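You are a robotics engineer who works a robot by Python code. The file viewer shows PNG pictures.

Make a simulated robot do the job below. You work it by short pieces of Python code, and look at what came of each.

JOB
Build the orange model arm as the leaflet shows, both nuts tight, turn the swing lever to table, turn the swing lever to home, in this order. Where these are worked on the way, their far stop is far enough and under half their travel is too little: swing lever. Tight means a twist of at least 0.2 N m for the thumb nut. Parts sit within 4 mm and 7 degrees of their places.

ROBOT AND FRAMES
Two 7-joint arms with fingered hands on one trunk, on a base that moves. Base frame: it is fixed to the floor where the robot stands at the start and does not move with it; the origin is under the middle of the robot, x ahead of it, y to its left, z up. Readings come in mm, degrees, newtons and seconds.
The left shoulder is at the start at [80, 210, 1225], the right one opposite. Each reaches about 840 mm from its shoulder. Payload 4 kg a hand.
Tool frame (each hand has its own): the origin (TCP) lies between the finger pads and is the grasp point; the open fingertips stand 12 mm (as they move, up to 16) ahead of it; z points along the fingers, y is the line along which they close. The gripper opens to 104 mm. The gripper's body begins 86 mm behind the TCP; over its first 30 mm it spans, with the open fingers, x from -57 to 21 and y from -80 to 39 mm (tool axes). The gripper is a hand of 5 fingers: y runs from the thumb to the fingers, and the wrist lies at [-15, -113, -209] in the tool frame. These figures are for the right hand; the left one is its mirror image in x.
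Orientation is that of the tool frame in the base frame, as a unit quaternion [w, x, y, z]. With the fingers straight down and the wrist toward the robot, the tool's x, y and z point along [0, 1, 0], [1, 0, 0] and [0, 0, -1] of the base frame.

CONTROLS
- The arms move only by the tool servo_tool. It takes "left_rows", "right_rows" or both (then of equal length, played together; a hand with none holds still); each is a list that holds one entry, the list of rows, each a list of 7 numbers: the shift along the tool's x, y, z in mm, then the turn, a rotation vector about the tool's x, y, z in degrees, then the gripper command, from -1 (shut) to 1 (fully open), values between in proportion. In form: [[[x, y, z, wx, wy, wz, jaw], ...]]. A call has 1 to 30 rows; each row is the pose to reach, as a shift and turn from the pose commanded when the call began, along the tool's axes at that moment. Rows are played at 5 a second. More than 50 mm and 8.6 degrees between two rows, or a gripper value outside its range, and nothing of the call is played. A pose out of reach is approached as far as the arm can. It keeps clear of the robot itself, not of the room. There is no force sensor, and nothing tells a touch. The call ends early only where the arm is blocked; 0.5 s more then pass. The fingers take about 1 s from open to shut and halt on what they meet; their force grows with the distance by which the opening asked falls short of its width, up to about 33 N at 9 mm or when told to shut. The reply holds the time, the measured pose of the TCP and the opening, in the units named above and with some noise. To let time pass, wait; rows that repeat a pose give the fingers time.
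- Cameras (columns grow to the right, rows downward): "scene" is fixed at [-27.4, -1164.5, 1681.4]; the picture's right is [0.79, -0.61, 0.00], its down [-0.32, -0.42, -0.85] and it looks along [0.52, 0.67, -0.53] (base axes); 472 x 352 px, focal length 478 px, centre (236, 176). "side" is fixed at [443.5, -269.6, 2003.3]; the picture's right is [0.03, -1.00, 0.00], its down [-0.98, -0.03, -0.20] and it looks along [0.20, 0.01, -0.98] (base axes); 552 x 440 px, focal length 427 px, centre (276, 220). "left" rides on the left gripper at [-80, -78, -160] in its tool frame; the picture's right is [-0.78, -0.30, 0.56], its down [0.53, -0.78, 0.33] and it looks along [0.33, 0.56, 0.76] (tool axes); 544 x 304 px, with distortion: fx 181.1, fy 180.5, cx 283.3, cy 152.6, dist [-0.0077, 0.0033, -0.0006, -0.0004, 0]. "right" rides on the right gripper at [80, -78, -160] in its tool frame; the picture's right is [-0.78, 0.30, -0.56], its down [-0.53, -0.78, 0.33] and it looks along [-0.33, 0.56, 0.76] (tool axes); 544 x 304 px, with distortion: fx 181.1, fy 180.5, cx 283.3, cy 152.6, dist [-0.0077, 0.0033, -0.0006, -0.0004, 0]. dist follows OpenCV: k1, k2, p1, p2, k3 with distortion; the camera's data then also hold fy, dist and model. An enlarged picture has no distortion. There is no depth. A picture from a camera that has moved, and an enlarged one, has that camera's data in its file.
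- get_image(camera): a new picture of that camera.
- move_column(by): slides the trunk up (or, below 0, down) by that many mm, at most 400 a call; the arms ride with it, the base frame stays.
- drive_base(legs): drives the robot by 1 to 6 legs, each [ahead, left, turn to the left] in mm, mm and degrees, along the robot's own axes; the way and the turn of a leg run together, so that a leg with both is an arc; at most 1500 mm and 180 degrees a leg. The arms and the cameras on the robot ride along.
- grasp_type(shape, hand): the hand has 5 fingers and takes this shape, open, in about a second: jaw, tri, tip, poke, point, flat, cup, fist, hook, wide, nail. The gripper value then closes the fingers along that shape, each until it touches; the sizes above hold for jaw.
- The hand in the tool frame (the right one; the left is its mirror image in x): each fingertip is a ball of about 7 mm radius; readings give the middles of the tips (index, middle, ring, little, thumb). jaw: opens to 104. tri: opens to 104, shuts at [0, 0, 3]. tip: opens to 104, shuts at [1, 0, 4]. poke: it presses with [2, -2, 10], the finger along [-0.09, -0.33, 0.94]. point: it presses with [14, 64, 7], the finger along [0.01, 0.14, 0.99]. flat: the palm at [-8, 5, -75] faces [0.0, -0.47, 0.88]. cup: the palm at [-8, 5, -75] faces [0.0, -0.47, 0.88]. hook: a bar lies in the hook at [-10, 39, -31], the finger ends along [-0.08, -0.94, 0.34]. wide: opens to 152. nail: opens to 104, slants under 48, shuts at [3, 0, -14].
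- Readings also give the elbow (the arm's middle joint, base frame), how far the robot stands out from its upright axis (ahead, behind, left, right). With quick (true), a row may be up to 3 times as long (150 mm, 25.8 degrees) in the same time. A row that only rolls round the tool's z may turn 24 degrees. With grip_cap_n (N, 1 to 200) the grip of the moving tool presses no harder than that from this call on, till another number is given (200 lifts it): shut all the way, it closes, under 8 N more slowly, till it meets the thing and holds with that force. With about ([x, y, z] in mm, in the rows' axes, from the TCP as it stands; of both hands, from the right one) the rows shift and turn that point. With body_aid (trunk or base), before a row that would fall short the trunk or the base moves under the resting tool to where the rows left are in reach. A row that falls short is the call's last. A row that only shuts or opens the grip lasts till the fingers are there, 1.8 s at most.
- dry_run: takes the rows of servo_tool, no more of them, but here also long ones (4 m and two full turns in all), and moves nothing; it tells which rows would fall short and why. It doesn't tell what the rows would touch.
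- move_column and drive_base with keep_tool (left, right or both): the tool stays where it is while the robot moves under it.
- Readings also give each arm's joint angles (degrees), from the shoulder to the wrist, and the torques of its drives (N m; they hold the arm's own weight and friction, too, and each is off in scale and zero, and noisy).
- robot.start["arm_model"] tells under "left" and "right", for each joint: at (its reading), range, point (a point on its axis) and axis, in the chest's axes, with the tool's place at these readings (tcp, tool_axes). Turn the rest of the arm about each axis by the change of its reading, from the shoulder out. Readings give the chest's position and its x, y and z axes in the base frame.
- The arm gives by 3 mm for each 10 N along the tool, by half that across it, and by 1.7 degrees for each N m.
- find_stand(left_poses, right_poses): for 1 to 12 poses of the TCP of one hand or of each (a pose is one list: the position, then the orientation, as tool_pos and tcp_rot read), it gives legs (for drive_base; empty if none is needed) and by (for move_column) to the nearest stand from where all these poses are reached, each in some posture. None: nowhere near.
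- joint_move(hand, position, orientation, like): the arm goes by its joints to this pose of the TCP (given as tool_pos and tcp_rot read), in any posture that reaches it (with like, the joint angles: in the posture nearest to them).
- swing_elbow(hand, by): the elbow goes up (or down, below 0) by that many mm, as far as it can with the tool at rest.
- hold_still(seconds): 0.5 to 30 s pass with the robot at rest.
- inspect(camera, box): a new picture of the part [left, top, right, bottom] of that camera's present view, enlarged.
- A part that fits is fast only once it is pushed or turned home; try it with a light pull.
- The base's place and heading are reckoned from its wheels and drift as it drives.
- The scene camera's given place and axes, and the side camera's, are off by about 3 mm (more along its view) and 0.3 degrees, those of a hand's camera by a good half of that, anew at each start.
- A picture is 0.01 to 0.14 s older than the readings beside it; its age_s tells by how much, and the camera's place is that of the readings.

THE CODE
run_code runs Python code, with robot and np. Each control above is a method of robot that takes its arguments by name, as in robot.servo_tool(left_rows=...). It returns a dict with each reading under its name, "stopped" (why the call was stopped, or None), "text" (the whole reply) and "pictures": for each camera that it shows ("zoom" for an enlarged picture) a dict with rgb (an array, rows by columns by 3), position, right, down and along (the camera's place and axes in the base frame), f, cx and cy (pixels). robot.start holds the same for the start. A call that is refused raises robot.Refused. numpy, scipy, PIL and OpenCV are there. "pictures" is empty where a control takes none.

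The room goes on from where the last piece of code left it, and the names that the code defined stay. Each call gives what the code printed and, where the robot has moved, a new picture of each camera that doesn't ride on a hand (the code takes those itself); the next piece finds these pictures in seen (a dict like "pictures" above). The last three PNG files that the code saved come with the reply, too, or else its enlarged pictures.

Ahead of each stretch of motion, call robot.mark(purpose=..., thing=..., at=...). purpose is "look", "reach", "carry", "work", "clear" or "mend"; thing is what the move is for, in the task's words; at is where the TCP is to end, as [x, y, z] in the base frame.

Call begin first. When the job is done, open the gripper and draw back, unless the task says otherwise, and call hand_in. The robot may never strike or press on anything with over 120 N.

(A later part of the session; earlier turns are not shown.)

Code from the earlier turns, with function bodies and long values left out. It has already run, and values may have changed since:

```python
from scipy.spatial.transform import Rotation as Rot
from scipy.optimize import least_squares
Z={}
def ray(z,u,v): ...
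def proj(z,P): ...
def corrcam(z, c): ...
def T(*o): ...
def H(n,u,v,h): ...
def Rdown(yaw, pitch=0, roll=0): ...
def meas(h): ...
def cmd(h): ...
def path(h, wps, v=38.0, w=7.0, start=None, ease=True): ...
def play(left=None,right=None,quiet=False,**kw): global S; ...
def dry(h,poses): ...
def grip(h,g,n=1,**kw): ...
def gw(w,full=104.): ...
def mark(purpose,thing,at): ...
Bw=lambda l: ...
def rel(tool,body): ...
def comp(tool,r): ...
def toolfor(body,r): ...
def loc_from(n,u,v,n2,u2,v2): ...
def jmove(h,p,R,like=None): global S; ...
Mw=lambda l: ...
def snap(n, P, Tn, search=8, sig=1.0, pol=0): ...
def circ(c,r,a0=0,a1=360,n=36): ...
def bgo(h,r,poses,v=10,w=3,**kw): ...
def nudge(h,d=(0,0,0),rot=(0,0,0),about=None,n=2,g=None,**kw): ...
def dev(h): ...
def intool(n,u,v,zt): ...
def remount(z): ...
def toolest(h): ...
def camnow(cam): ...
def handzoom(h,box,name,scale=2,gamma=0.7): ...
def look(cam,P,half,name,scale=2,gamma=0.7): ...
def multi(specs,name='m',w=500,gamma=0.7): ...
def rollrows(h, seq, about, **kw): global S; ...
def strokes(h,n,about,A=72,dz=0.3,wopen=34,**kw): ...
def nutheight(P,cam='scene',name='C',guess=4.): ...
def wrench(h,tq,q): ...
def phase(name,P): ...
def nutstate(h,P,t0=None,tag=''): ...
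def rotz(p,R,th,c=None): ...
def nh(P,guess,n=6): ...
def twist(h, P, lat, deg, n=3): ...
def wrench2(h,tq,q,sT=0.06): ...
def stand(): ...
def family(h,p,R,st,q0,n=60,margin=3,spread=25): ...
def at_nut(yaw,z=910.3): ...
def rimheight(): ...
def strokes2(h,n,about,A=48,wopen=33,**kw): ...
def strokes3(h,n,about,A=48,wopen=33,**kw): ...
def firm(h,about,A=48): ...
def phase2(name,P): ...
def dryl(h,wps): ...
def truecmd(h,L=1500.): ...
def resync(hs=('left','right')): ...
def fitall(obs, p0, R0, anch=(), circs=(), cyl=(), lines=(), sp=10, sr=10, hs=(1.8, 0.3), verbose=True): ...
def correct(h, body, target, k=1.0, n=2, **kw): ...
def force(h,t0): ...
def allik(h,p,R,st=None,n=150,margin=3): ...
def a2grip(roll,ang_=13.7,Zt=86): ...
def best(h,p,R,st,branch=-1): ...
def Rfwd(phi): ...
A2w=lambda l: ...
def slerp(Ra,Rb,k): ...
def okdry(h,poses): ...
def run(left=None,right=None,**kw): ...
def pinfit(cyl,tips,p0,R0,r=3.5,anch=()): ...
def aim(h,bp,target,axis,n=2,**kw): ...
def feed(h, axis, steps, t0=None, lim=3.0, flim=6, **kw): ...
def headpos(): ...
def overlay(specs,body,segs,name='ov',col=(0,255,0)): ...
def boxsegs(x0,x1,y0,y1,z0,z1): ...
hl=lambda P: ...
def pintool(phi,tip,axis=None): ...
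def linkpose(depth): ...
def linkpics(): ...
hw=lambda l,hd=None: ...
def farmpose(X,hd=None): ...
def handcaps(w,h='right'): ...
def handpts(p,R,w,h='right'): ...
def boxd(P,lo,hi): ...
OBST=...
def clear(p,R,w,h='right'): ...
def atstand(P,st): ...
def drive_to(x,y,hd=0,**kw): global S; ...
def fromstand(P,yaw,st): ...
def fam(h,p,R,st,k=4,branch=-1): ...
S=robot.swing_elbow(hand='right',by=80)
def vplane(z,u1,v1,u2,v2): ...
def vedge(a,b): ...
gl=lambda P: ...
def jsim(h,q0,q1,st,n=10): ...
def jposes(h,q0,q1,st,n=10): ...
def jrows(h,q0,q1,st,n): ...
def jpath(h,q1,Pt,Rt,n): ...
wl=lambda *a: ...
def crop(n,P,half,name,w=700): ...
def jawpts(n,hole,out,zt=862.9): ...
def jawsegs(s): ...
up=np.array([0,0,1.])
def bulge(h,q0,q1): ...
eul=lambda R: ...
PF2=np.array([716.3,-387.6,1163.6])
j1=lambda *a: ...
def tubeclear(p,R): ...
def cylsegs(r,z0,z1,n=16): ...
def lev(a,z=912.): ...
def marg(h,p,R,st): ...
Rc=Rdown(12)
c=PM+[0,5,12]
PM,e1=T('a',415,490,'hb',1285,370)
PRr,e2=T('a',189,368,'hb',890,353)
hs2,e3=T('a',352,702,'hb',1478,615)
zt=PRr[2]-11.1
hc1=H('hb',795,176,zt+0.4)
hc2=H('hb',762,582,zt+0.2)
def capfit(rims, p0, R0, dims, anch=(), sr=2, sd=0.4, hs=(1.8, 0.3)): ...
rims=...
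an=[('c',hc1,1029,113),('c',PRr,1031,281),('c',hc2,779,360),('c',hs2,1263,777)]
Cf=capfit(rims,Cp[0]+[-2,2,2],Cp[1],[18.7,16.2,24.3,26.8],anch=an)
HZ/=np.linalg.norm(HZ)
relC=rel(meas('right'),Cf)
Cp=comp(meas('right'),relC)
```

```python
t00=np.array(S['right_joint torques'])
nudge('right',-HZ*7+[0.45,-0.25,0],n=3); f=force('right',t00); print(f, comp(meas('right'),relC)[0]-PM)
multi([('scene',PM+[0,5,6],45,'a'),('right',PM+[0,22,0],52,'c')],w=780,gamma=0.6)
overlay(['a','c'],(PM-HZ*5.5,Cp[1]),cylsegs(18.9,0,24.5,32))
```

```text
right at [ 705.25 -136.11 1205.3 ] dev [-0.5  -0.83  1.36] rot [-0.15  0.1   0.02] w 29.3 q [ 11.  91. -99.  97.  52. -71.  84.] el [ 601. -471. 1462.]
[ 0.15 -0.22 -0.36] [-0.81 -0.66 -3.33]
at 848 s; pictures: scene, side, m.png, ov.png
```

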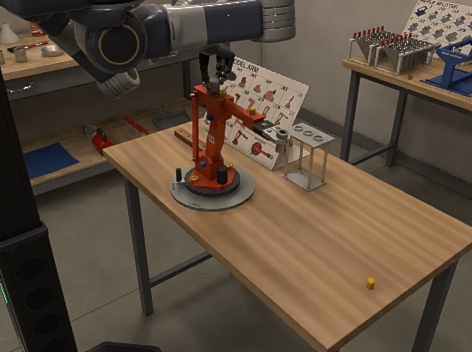

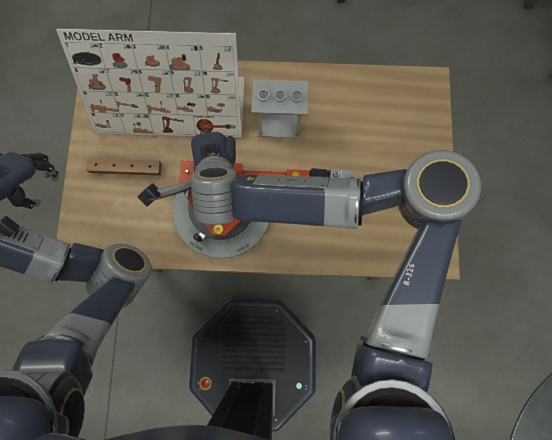

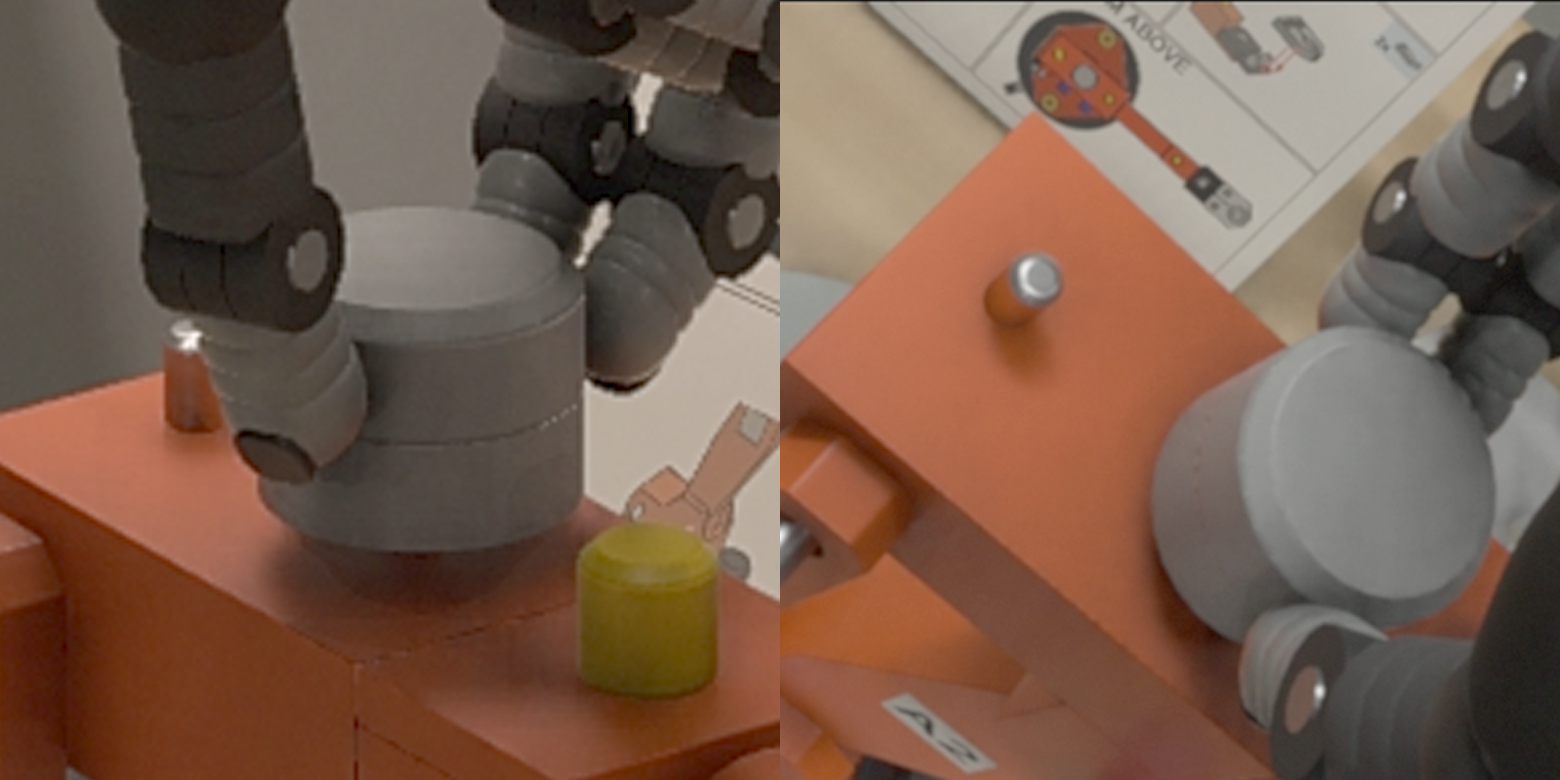

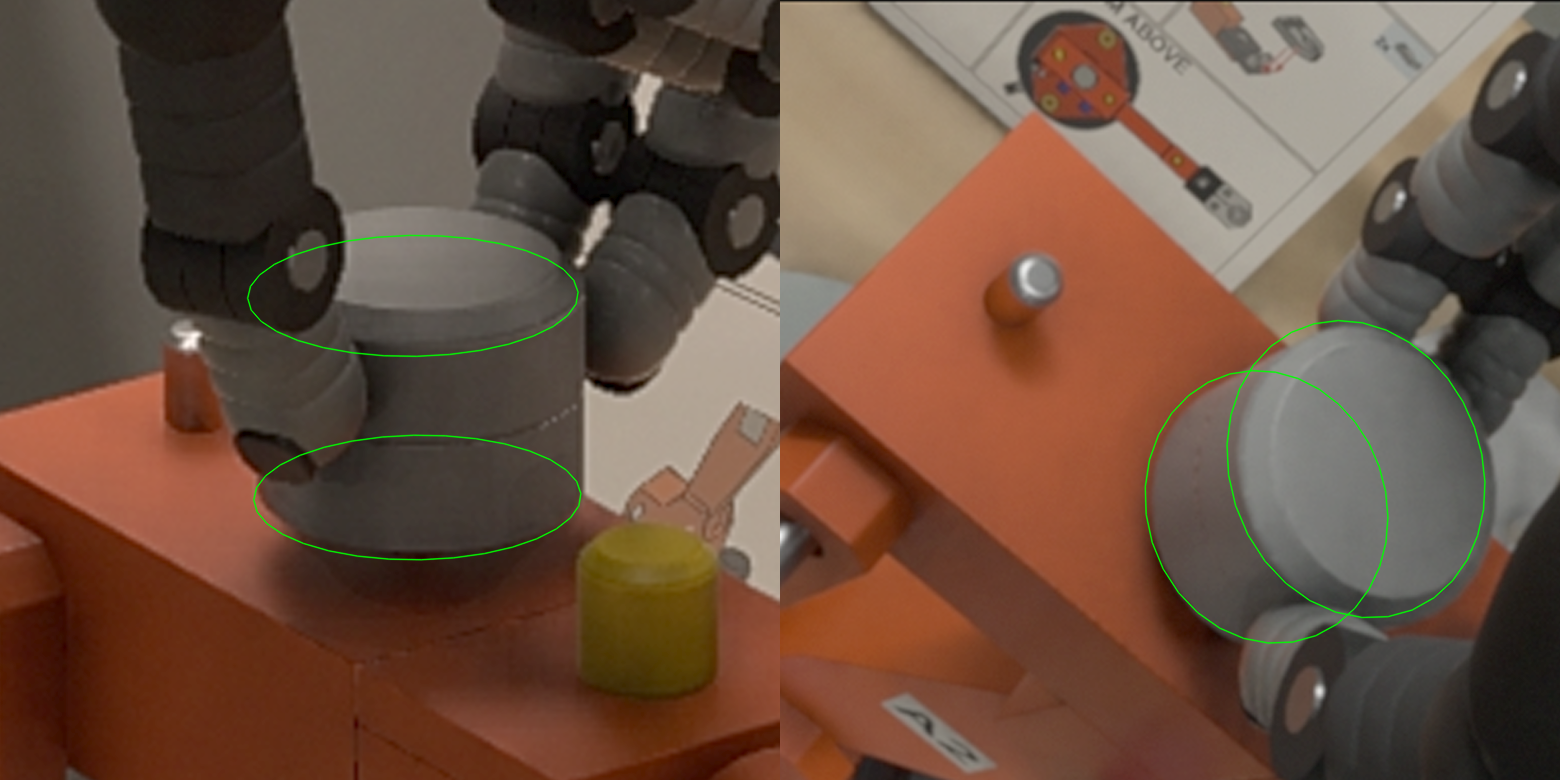

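```python
mark('work','grey cap',cmd('right')[0]-HZ*9)
nudge('right',-HZ*9+[-0.2,0.2,0],n=3); f=force('right',t00); print(f, comp(meas('right'),relC)[0]-PM)
multi([('scene',PM+[0,5,0],45,'a'),('right',PM+[0,22,0],52,'c')],w=780,gamma=0.6)
overlay(['a','c'],(PM-HZ*11.5,Cp[1]),cylsegs(18.9,0,24.5,32))
```

```text
right at [ 705.59 -134.62 1197.4 ] dev [-0.01  0.33  2.46] rot [-0.13 -0.07  0.01] w 29.3 q [  11.   89. -101.   97.   50.  -70.   85.] el [ 599. -470. 1460.]
[ 0.54  0.51 -3.65] [ -0.41   0.84 -11.23]
at 849 s; pictures: scene, side, m.png, ov.png
```

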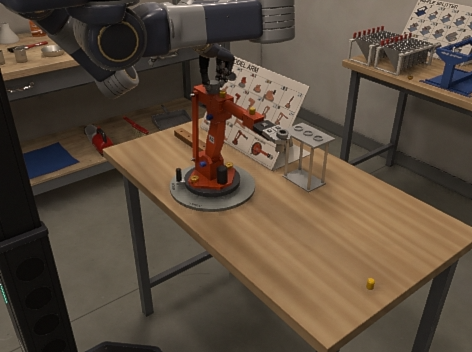

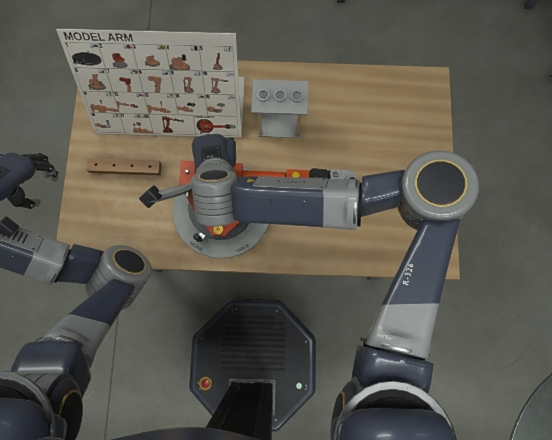

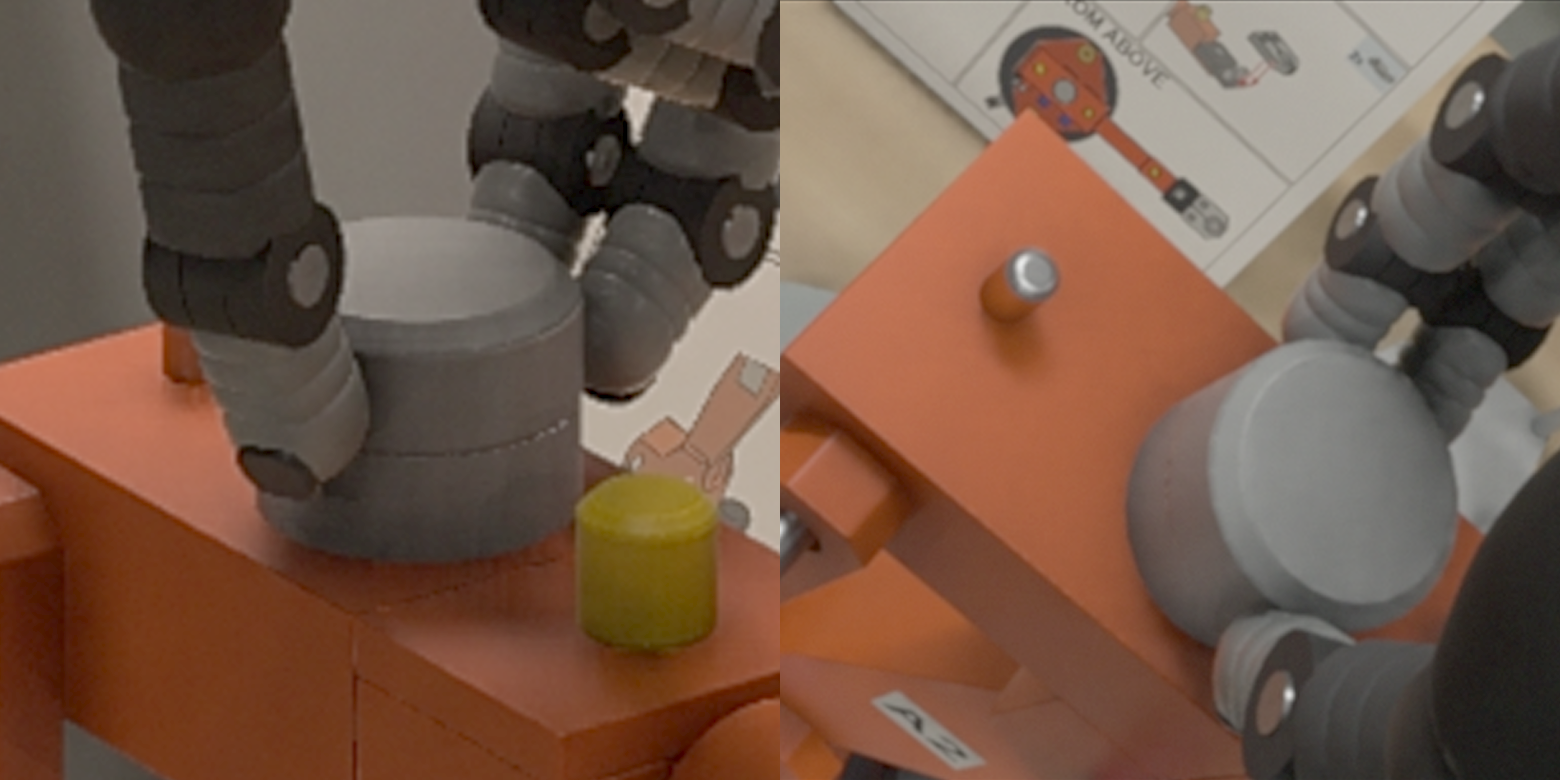

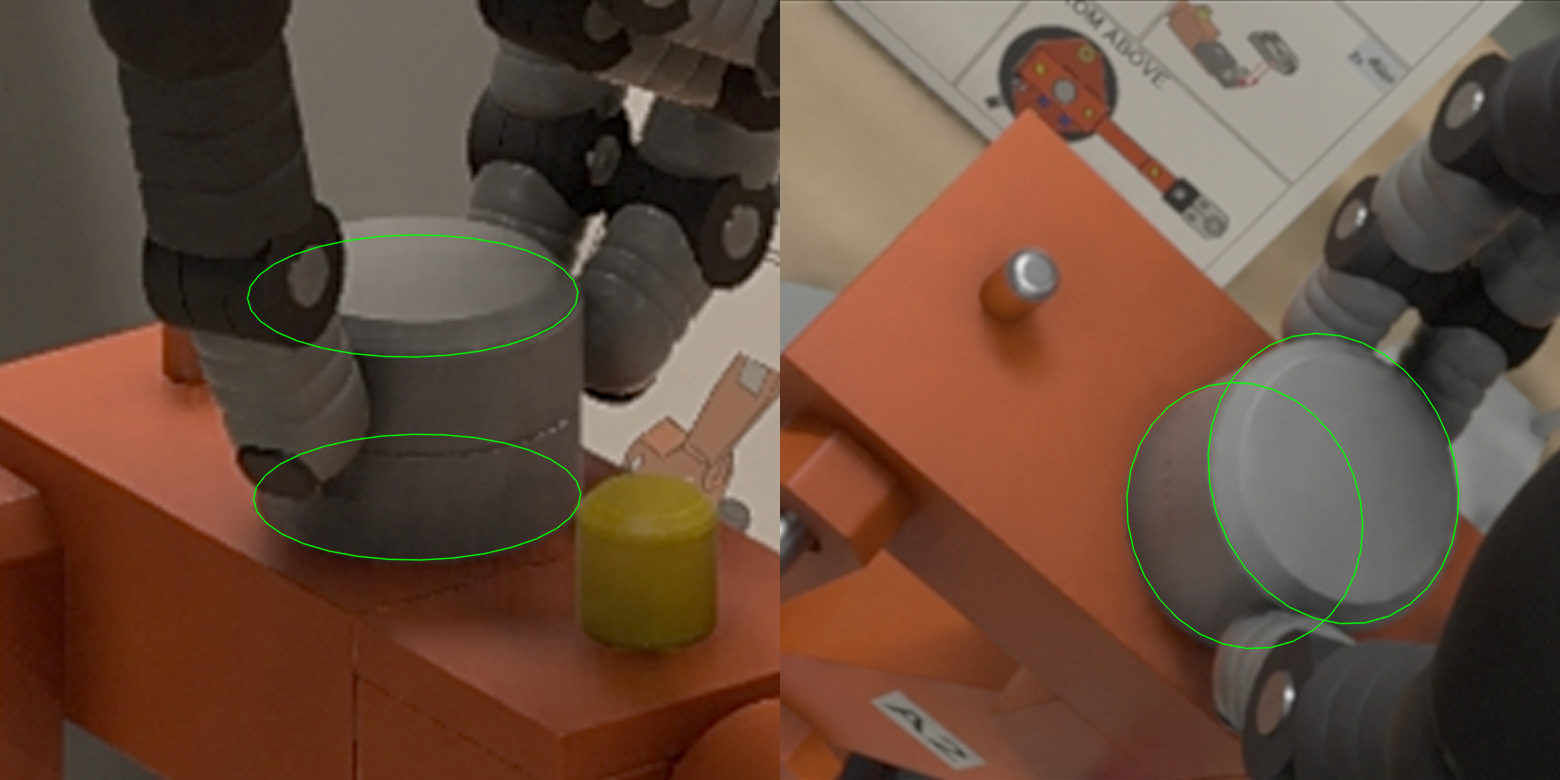

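```python
nudge('right',-HZ*3,n=2); print(force('right',t00), comp(meas('right'),relC)[0]-PM)
nudge('right',HZ*8.5,n=3); print(force('right',t00), comp(meas('right'),relC)[0]-PM)
multi([('scene',PM+[0,5,0],45,'a'),('right',PM+[0,22,0],52,'c')],w=780,gamma=0.6)
```

```text
right at [ 705.38 -134.81 1196.6 ] dev [-0.23  0.1   4.66] rot [-0.04 -0.14  0.33] w 29.4 q [  11.   89. -101.   97.   50.  -70.   85.] el [ 598. -467. 1459.]
[ 0.34 -0.27 -9.14] [ -0.61   0.66 -12.03]
right at [ 705.35 -136.21 1198.6 ] dev [-0.22 -1.19 -1.84] rot [-0.31  0.07  0.34] w 28.4 q [  11.   89. -100.   97.   50.  -71.   85.] el [ 599. -472. 1457.]
[-0.63 -2.12  5.1 ] [ -0.72  -0.83 -10.03]
at 850 s; pictures: scene, side, m.png
```

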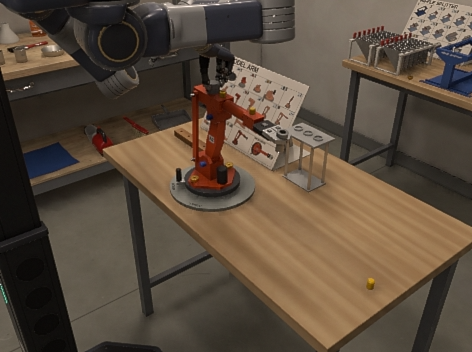

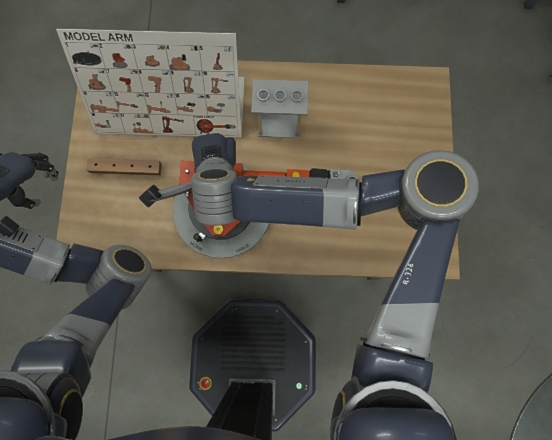

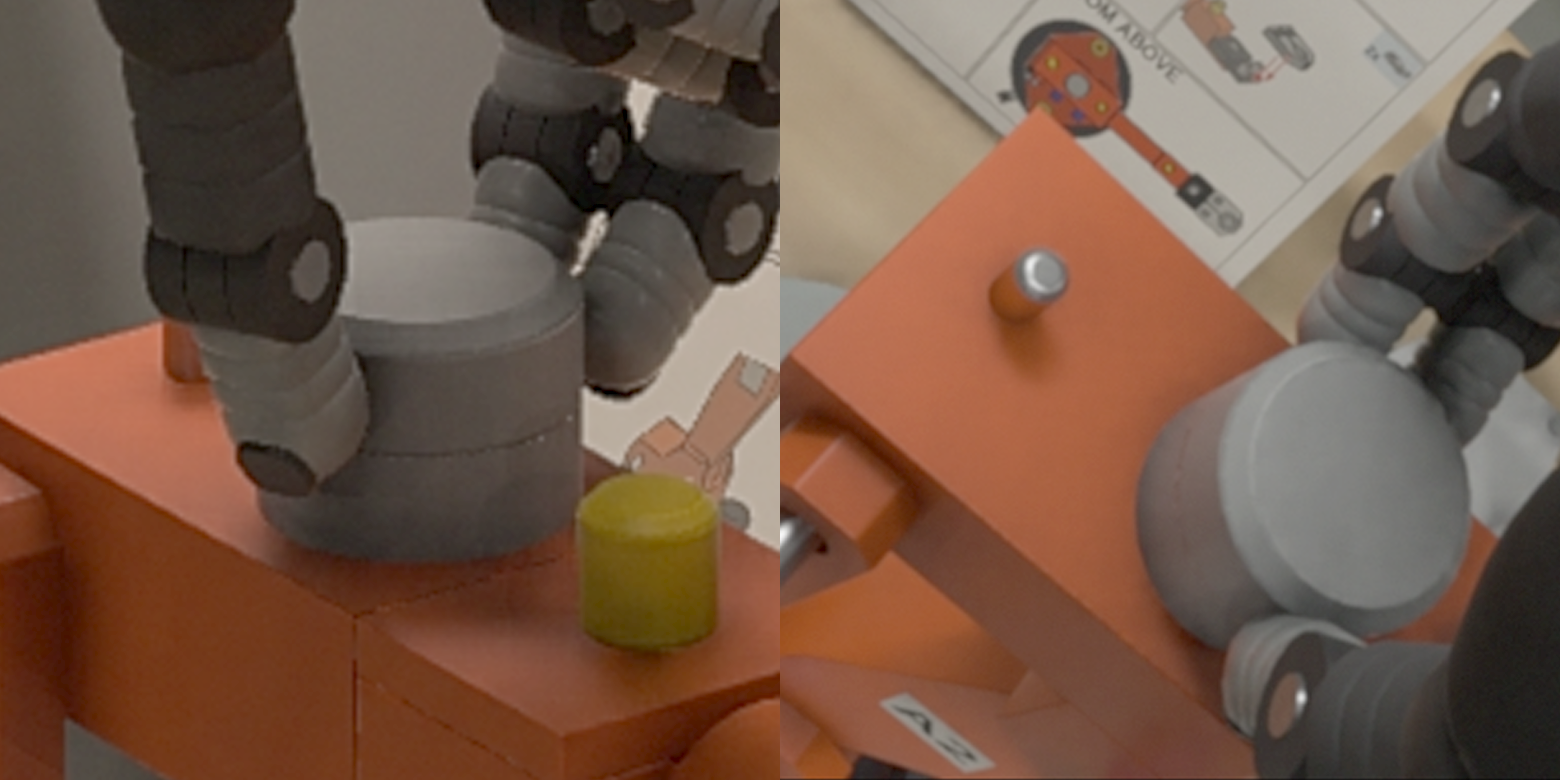

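```python
OBST['model']=([672,-445,1100],[732,-65,1205])
YC=np.array([743.7,-705.8,873.]); gY=(YC+[0,0,-4.5],Rdown(-68))
p0,R0=cmd('right'); p1=p0-HZ*2.5
mark('clear','grey cap',p1+[0,0,40])
rel_=[(p1,R0,-1),(p1,R0,gw(44)),(p1,R0,gw(54)),(p1,R0,gw(54))]
play(right=rel_+path('right',[(p1+[0,0,20],R0,gw(56),12),(p1+[3,-25,42],R0,gw(56),25)],start=(p1,R0,gw(54))))
multi([('scene',PM+[0,-5,0],55,'a'),('right',PM+[0,12,0],55,'c')],w=620,gamma=0.6,name='m0')
wr=path('right',[(np.array([735,-420,1240.]),Rdown(-4),gw(48)),(np.array([748,-620,1130.]),Rdown(-38),gw(40)),(gY[0]+[0,3,80],Rdown(-64),gw(34)),(gY[0]+up*24,gY[1],gw(34),22)])
print([clear(p,R,52*(g+1),'right')[1] for p,R,g in wr])
print(dry('right',wr+[(gY[0]-up*3,gY[1],0)]).split('\n')[0])
```

```text
right at [ 708.33 -160.5  1241.  ] dev [-0.25 -0.5   1.06] rot [-0.31  0.08  0.18] w 55.3 q [ 17.  96. -96. 101.  58. -72.  80.] el [ 589. -498. 1486.]
[24.2, 24.3, 24.3, 24.4, 24.4, 24.5, 24.5, 23.2, 24.4, 47.6, 72.4, 94.8, 92.1, 82.4, 79.3, 89.1, 107.6, 121.0, 120.8, 120.9, 120.3, 119.6]
every row is in reach
at 854 s; pictures: scene, side, m0.png
```

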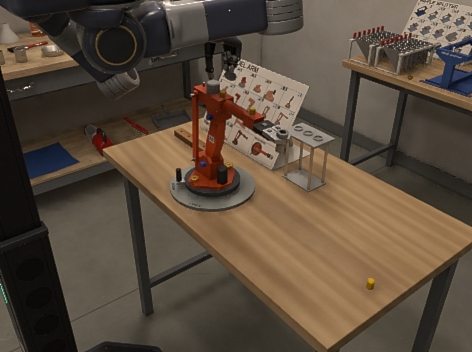

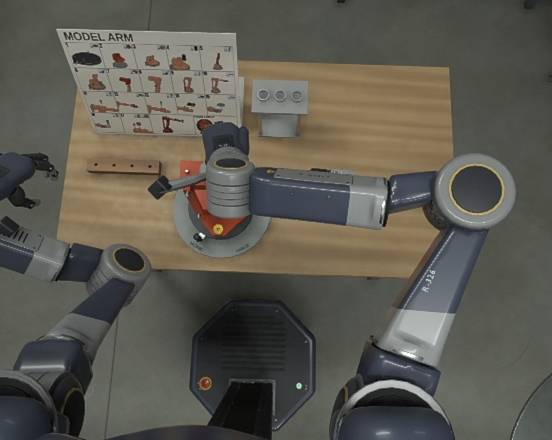

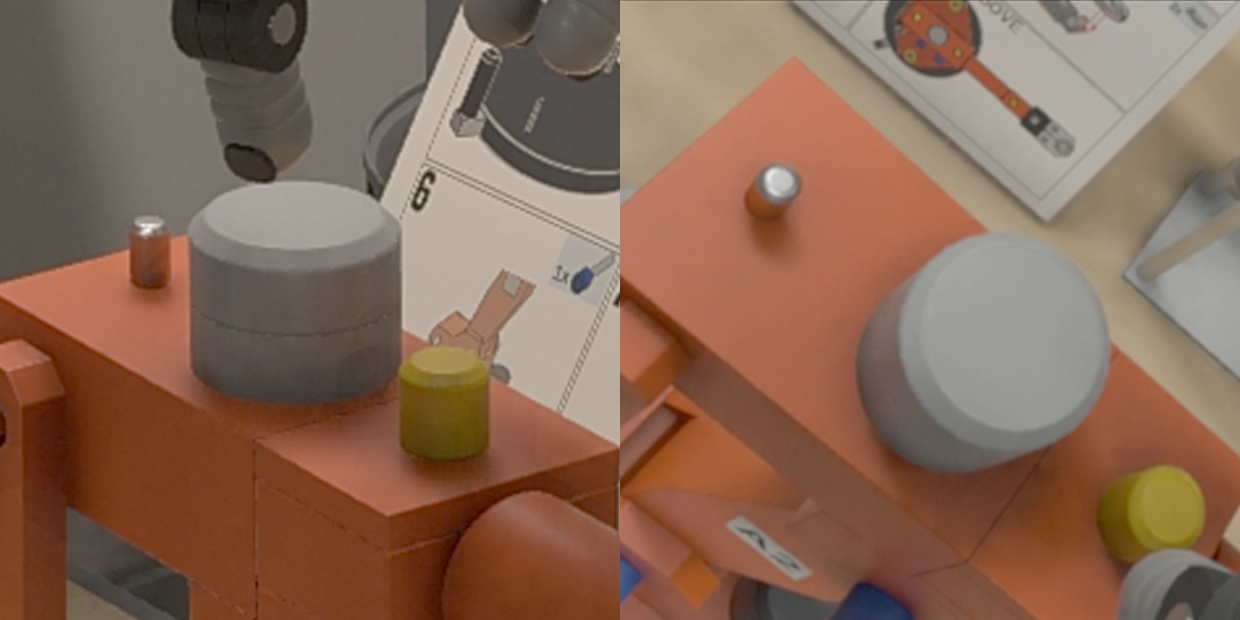

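```python
mark('reach','yellow cap',gY[0])
play(right=wr); print(S['right_fingertips'])
multi([('scene',YC+[0,0,8],45,'d'),('side',YC,45,'e'),('right',YC+[0,0,5],45,'f')],w=520,name='mR',gamma=0.65)
p,R=meas('right')
for n in 'def': print(n,np.round(proj(Z[n],YC)),[np.round(proj(Z[n],p+R@np.array(S['right_fingertips'][i]))).tolist() for i in (0,1,4)])
multi([('side',PM+[0,15,-5],50,'hb2'),('side',PF2+[-14,-5,-8],62,'rb2')],w=760,name='ring')
```

```text
right at [ 743.19 -707.16  891.1 ] dev [-0.51 -1.36 -1.4 ] rot [ 0.13 -0.09  0.08] w 35.2 q [  51.   55. -110.   36.   31.  -44.   98.] el [ 458. -600. 1287.]
[[8.7, 23.4, 3.9], [-8.4, 23.7, 4.2], [-25.3, -7.0, -55.2], [-35.9, -7.6, -61.9], [-0.4, -24.3, 3.1]]
d [253. 294.] [[419.0, 256.0], [393.0, 320.0], [132.0, 188.0]]
e [780. 260.] [[922.0, 151.0], [965.0, 241.0], [692.0, 292.0]]
f [1286.  265.] [[1337.0, 107.0], [1411.0, 154.0], [1291.0, 384.0]]
at 859 s; pictures: scene, side, mR.png, ring.png
```

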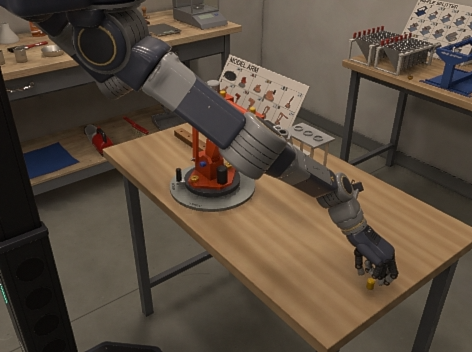

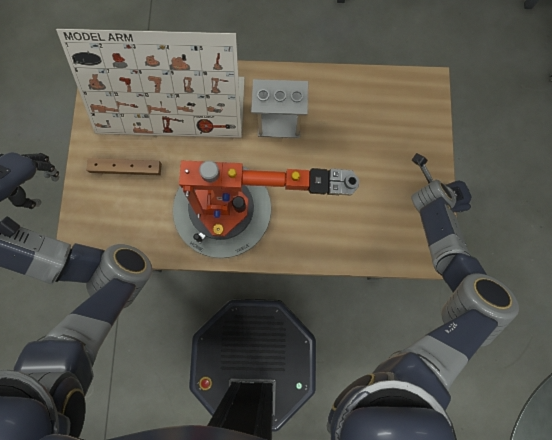

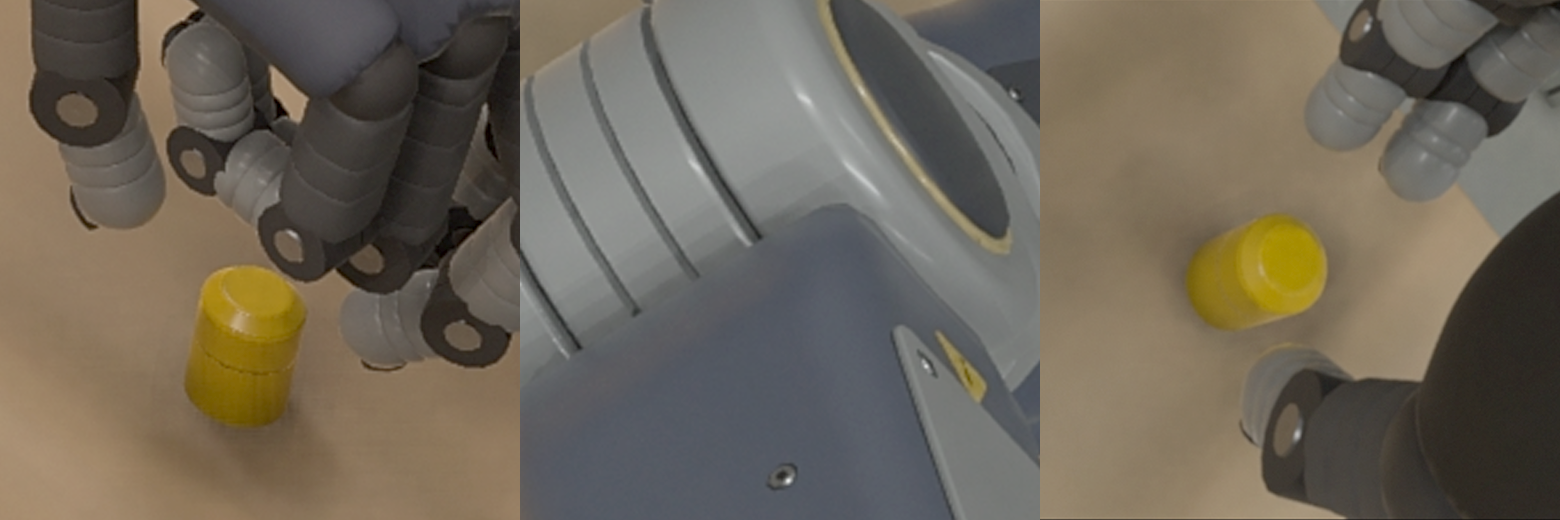

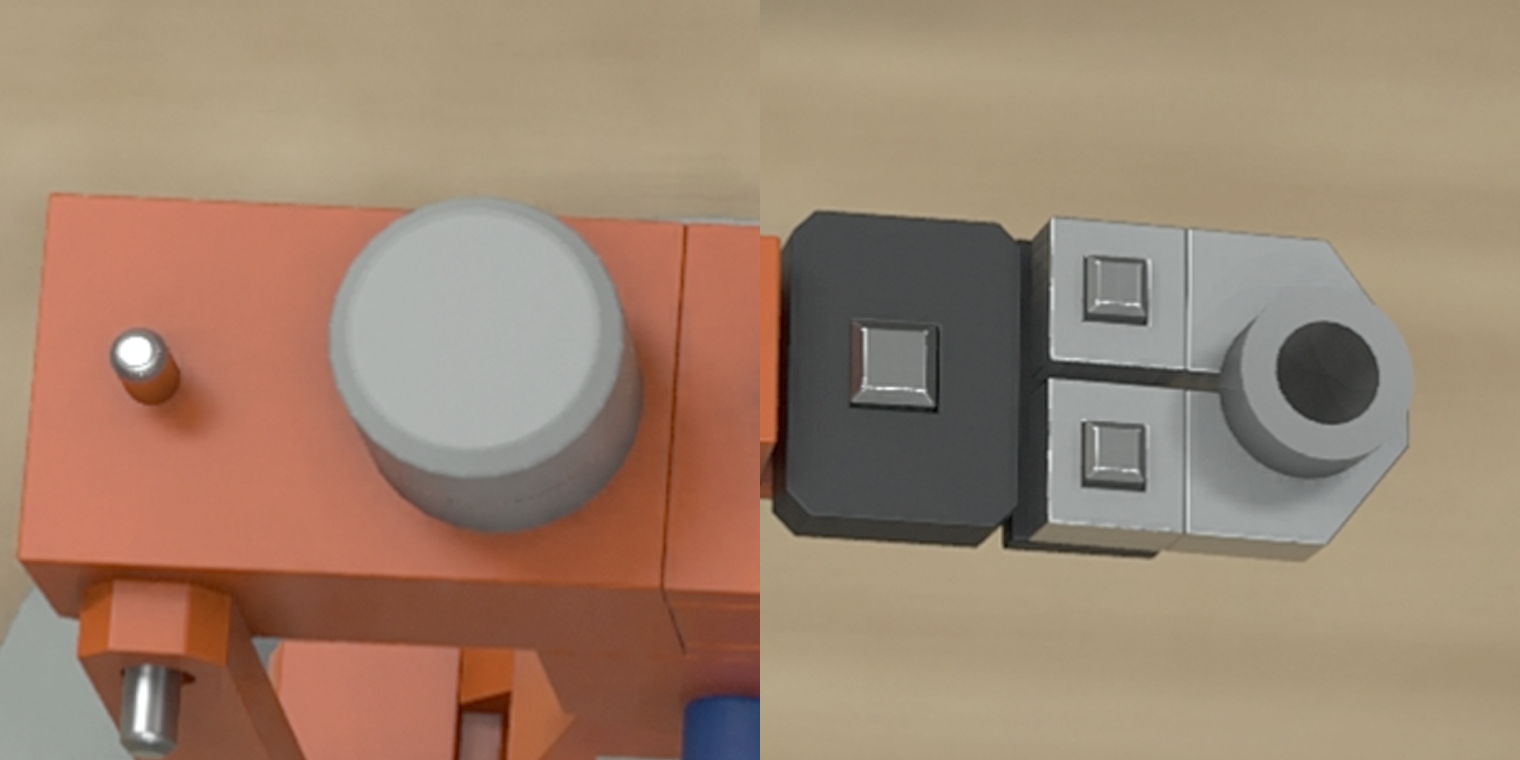

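```python
run(right=path('right',[(gY[0]+[2.2,-0.2,12],gY[1],gw(32),10),(gY[0]+[2.2,-0.2,0.3],gY[1],gw(30),8)]))
multi([('scene',YC+[0,0,-4],35,'d'),('right',YC+[0,0,-4],35,'f')],w=620,name='mR',gamma=0.65)
p,R=meas('right')
for n in 'df': print(n,np.round(proj(Z[n],YC)),[np.round(proj(Z[n],p+R@np.array(S['right_fingertips'][i]))).tolist() for i in (0,1,4)],np.round(proj(Z[n],p+R@[0,-1,-4.2])))
```

```text
right at [ 745.93 -705.63  870.  ] dev [0.03 0.37 1.2 ] rot [ 0.02 -0.11  0.08] w 31.0 q [  46.   52. -108.   27.   32.  -40.   97.] el [ 469. -581. 1279.]
d [315. 284.] [[532.0, 335.0], [495.0, 434.0], [124.0, 239.0]] [320. 264.]
f [950. 303.] [[907.0, 103.0], [1016.0, 171.0], [839.0, 485.0]] [940. 294.]
at 861 s; pictures: scene, side, mR.png
```

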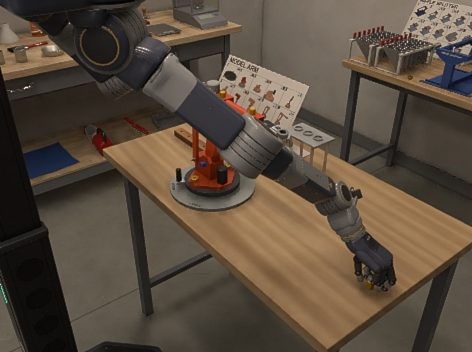

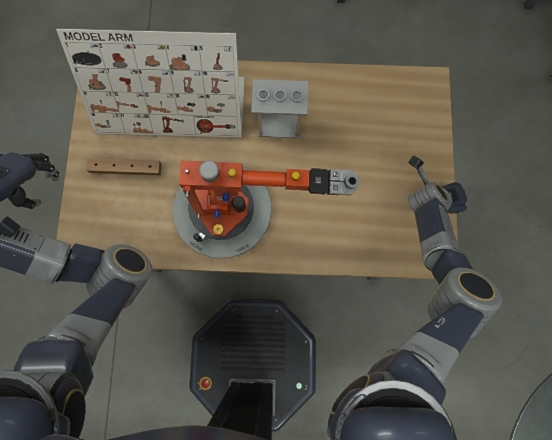

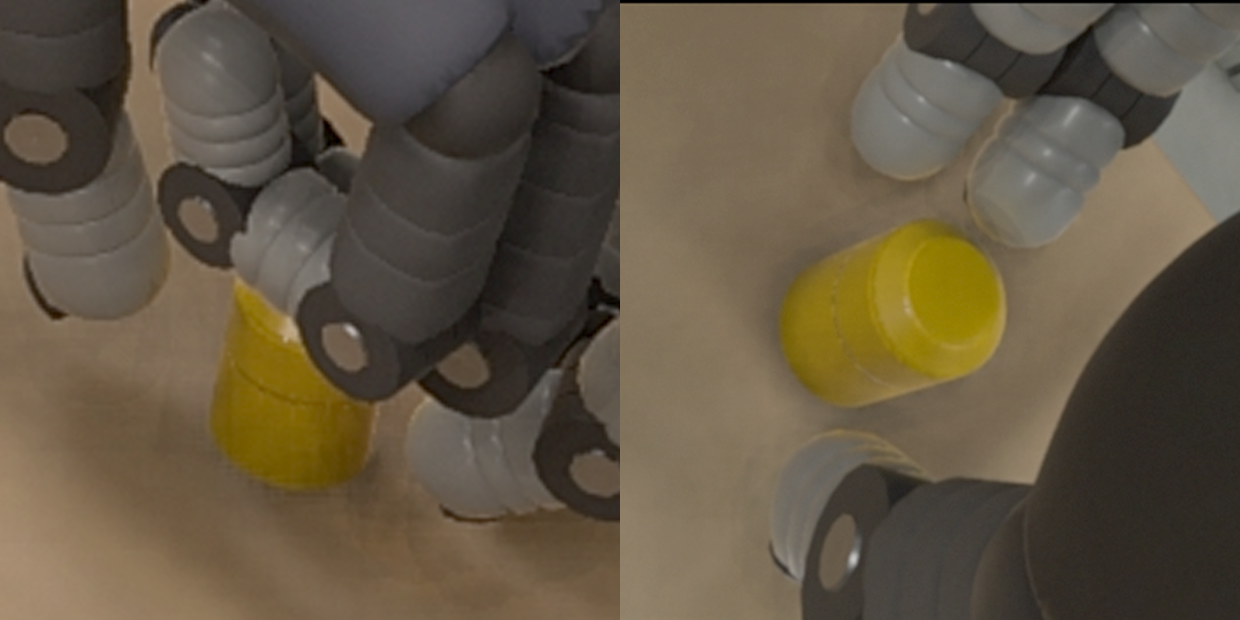

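```python
grip('right',-1,grip_cap_n=10); print(S['right_fingertips'])
relY=rel(meas('right'),(np.array([745.8,-706.6,851.5]),np.eye(3)))
multi([('scene',YC+[0,0,-4],35,'d'),('right',YC+[0,0,-4],35,'f')],w=620,name='mR',gamma=0.65)
```

```text
right at [ 746.23 -705.64  869.9 ] dev [0.33 0.36 1.1 ] rot [ 0.13 -0.09  0.08] w 10.7 q [  46.   52. -108.   27.   32.  -40.   97.] el [ 469. -581. 1279.]
[[9.4, 9.2, 4.1], [-9.5, 10.9, 4.2], [-25.3, -7.0, -55.2], [-35.9, -7.6, -61.9], [0.1, -16.4, 2.7]]
at 862 s; pictures: scene, side, mR.png
```

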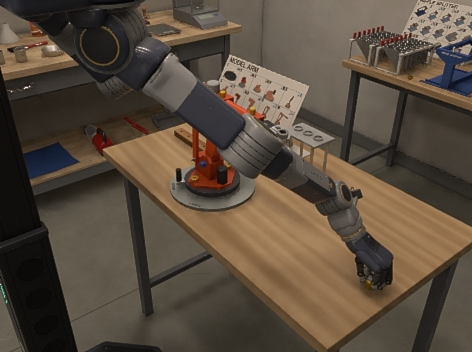

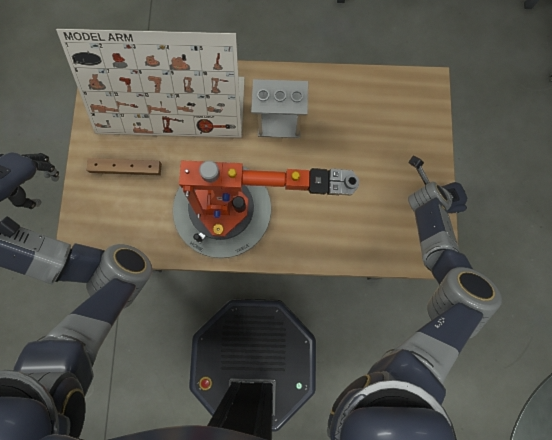

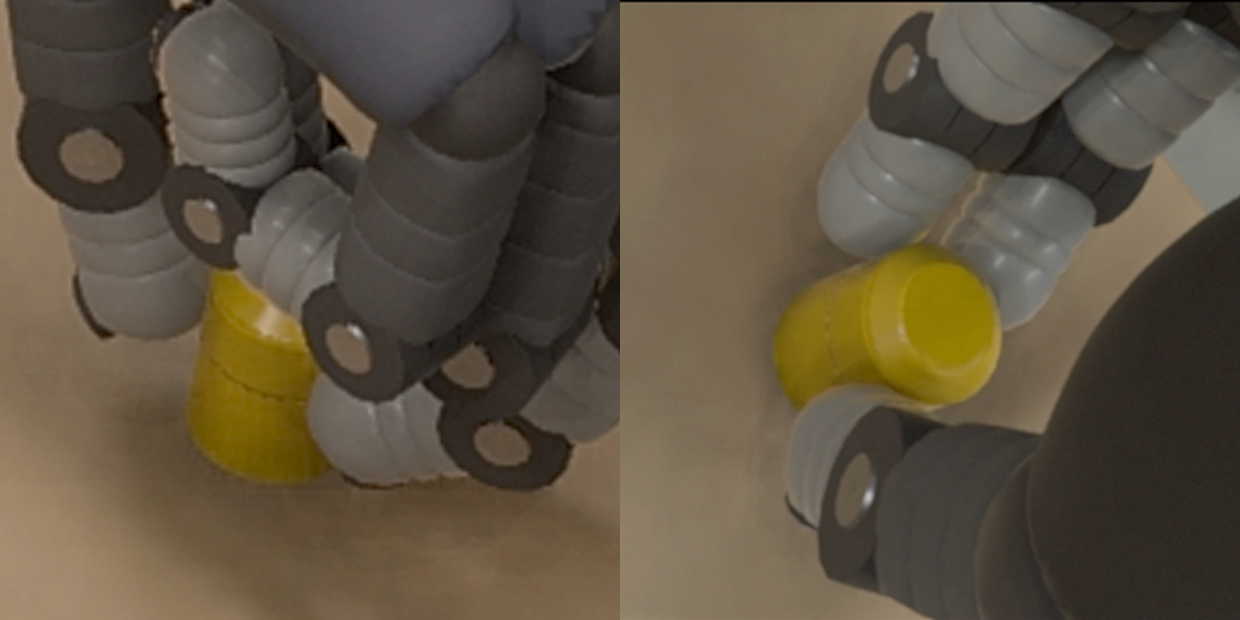

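```python
relY=(np.array([-0.5,-1.5,17.5]),meas('right')[1].T)
PRr=H('hb2',136,351,1189.1); print(PRr)
hY=PRr+[1.5,-0.5,9+17.5]
mark('carry','yellow cap',hY-[0,0,20])
p0,R0=cmd('right')
wr=path('right',[(p0+[0,0,25],R0,None,14),(np.array([748,-640,1110.]),Rdown(-42)),(np.array([735,-430,1243.]),Rdown(-4)),(np.array([709,-125,1243.]),Rc),(hY+[0,-3,12],Rc,None,22),(hY,Rc,None,12)])
print([clear(p,R,14,'right')[1] for p,R,g in wr])
run(right=wr); print(S['right_fingertips'])
Yp=comp(meas('right'),relY)
multi([('scene',PRr+[0,0,10],32,'a'),('right',PRr+[0,-5,5],42,'c')],w=780,gamma=0.6)
overlay(['a','c'],Yp,cylsegs(9,0,19.7,24)); print(proj(Z['a'],PRr),proj(Z['c'],PRr))
```

```text
[ 704.69  -86.66 1189.1 ]
[120.8, 119.9, 121.6, 120.8, 113.7, 98.6, 84.4, 81.9, 86.7, 97.7, 101.3, 79.6, 55.1, 31.3, 27.1, 27.5, 27.5, 27.5, 27.3, 27.0, 27.0, 27.0, 27.0, 25.9, 16.3, 5.5, -0.4]
right at [ 706.    -87.01 1215.1 ] dev [-0.18  0.15 -0.5 ] rot [ 0.16  0.01 -0.14] w 8.8 q [  1.  92. -99.  88.  55. -75.  84.] el [ 608. -417. 1474.]
[[9.5, 7.9, 3.9], [-9.5, 10.9, 4.2], [-25.5, -3.7, -65.6], [-36.7, -5.6, -69.9], [0.3, -15.8, 3.4]]
[394.03 506.16] [1114.08  368.66]
at 869 s; pictures: scene, side, m.png, ov.png
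```

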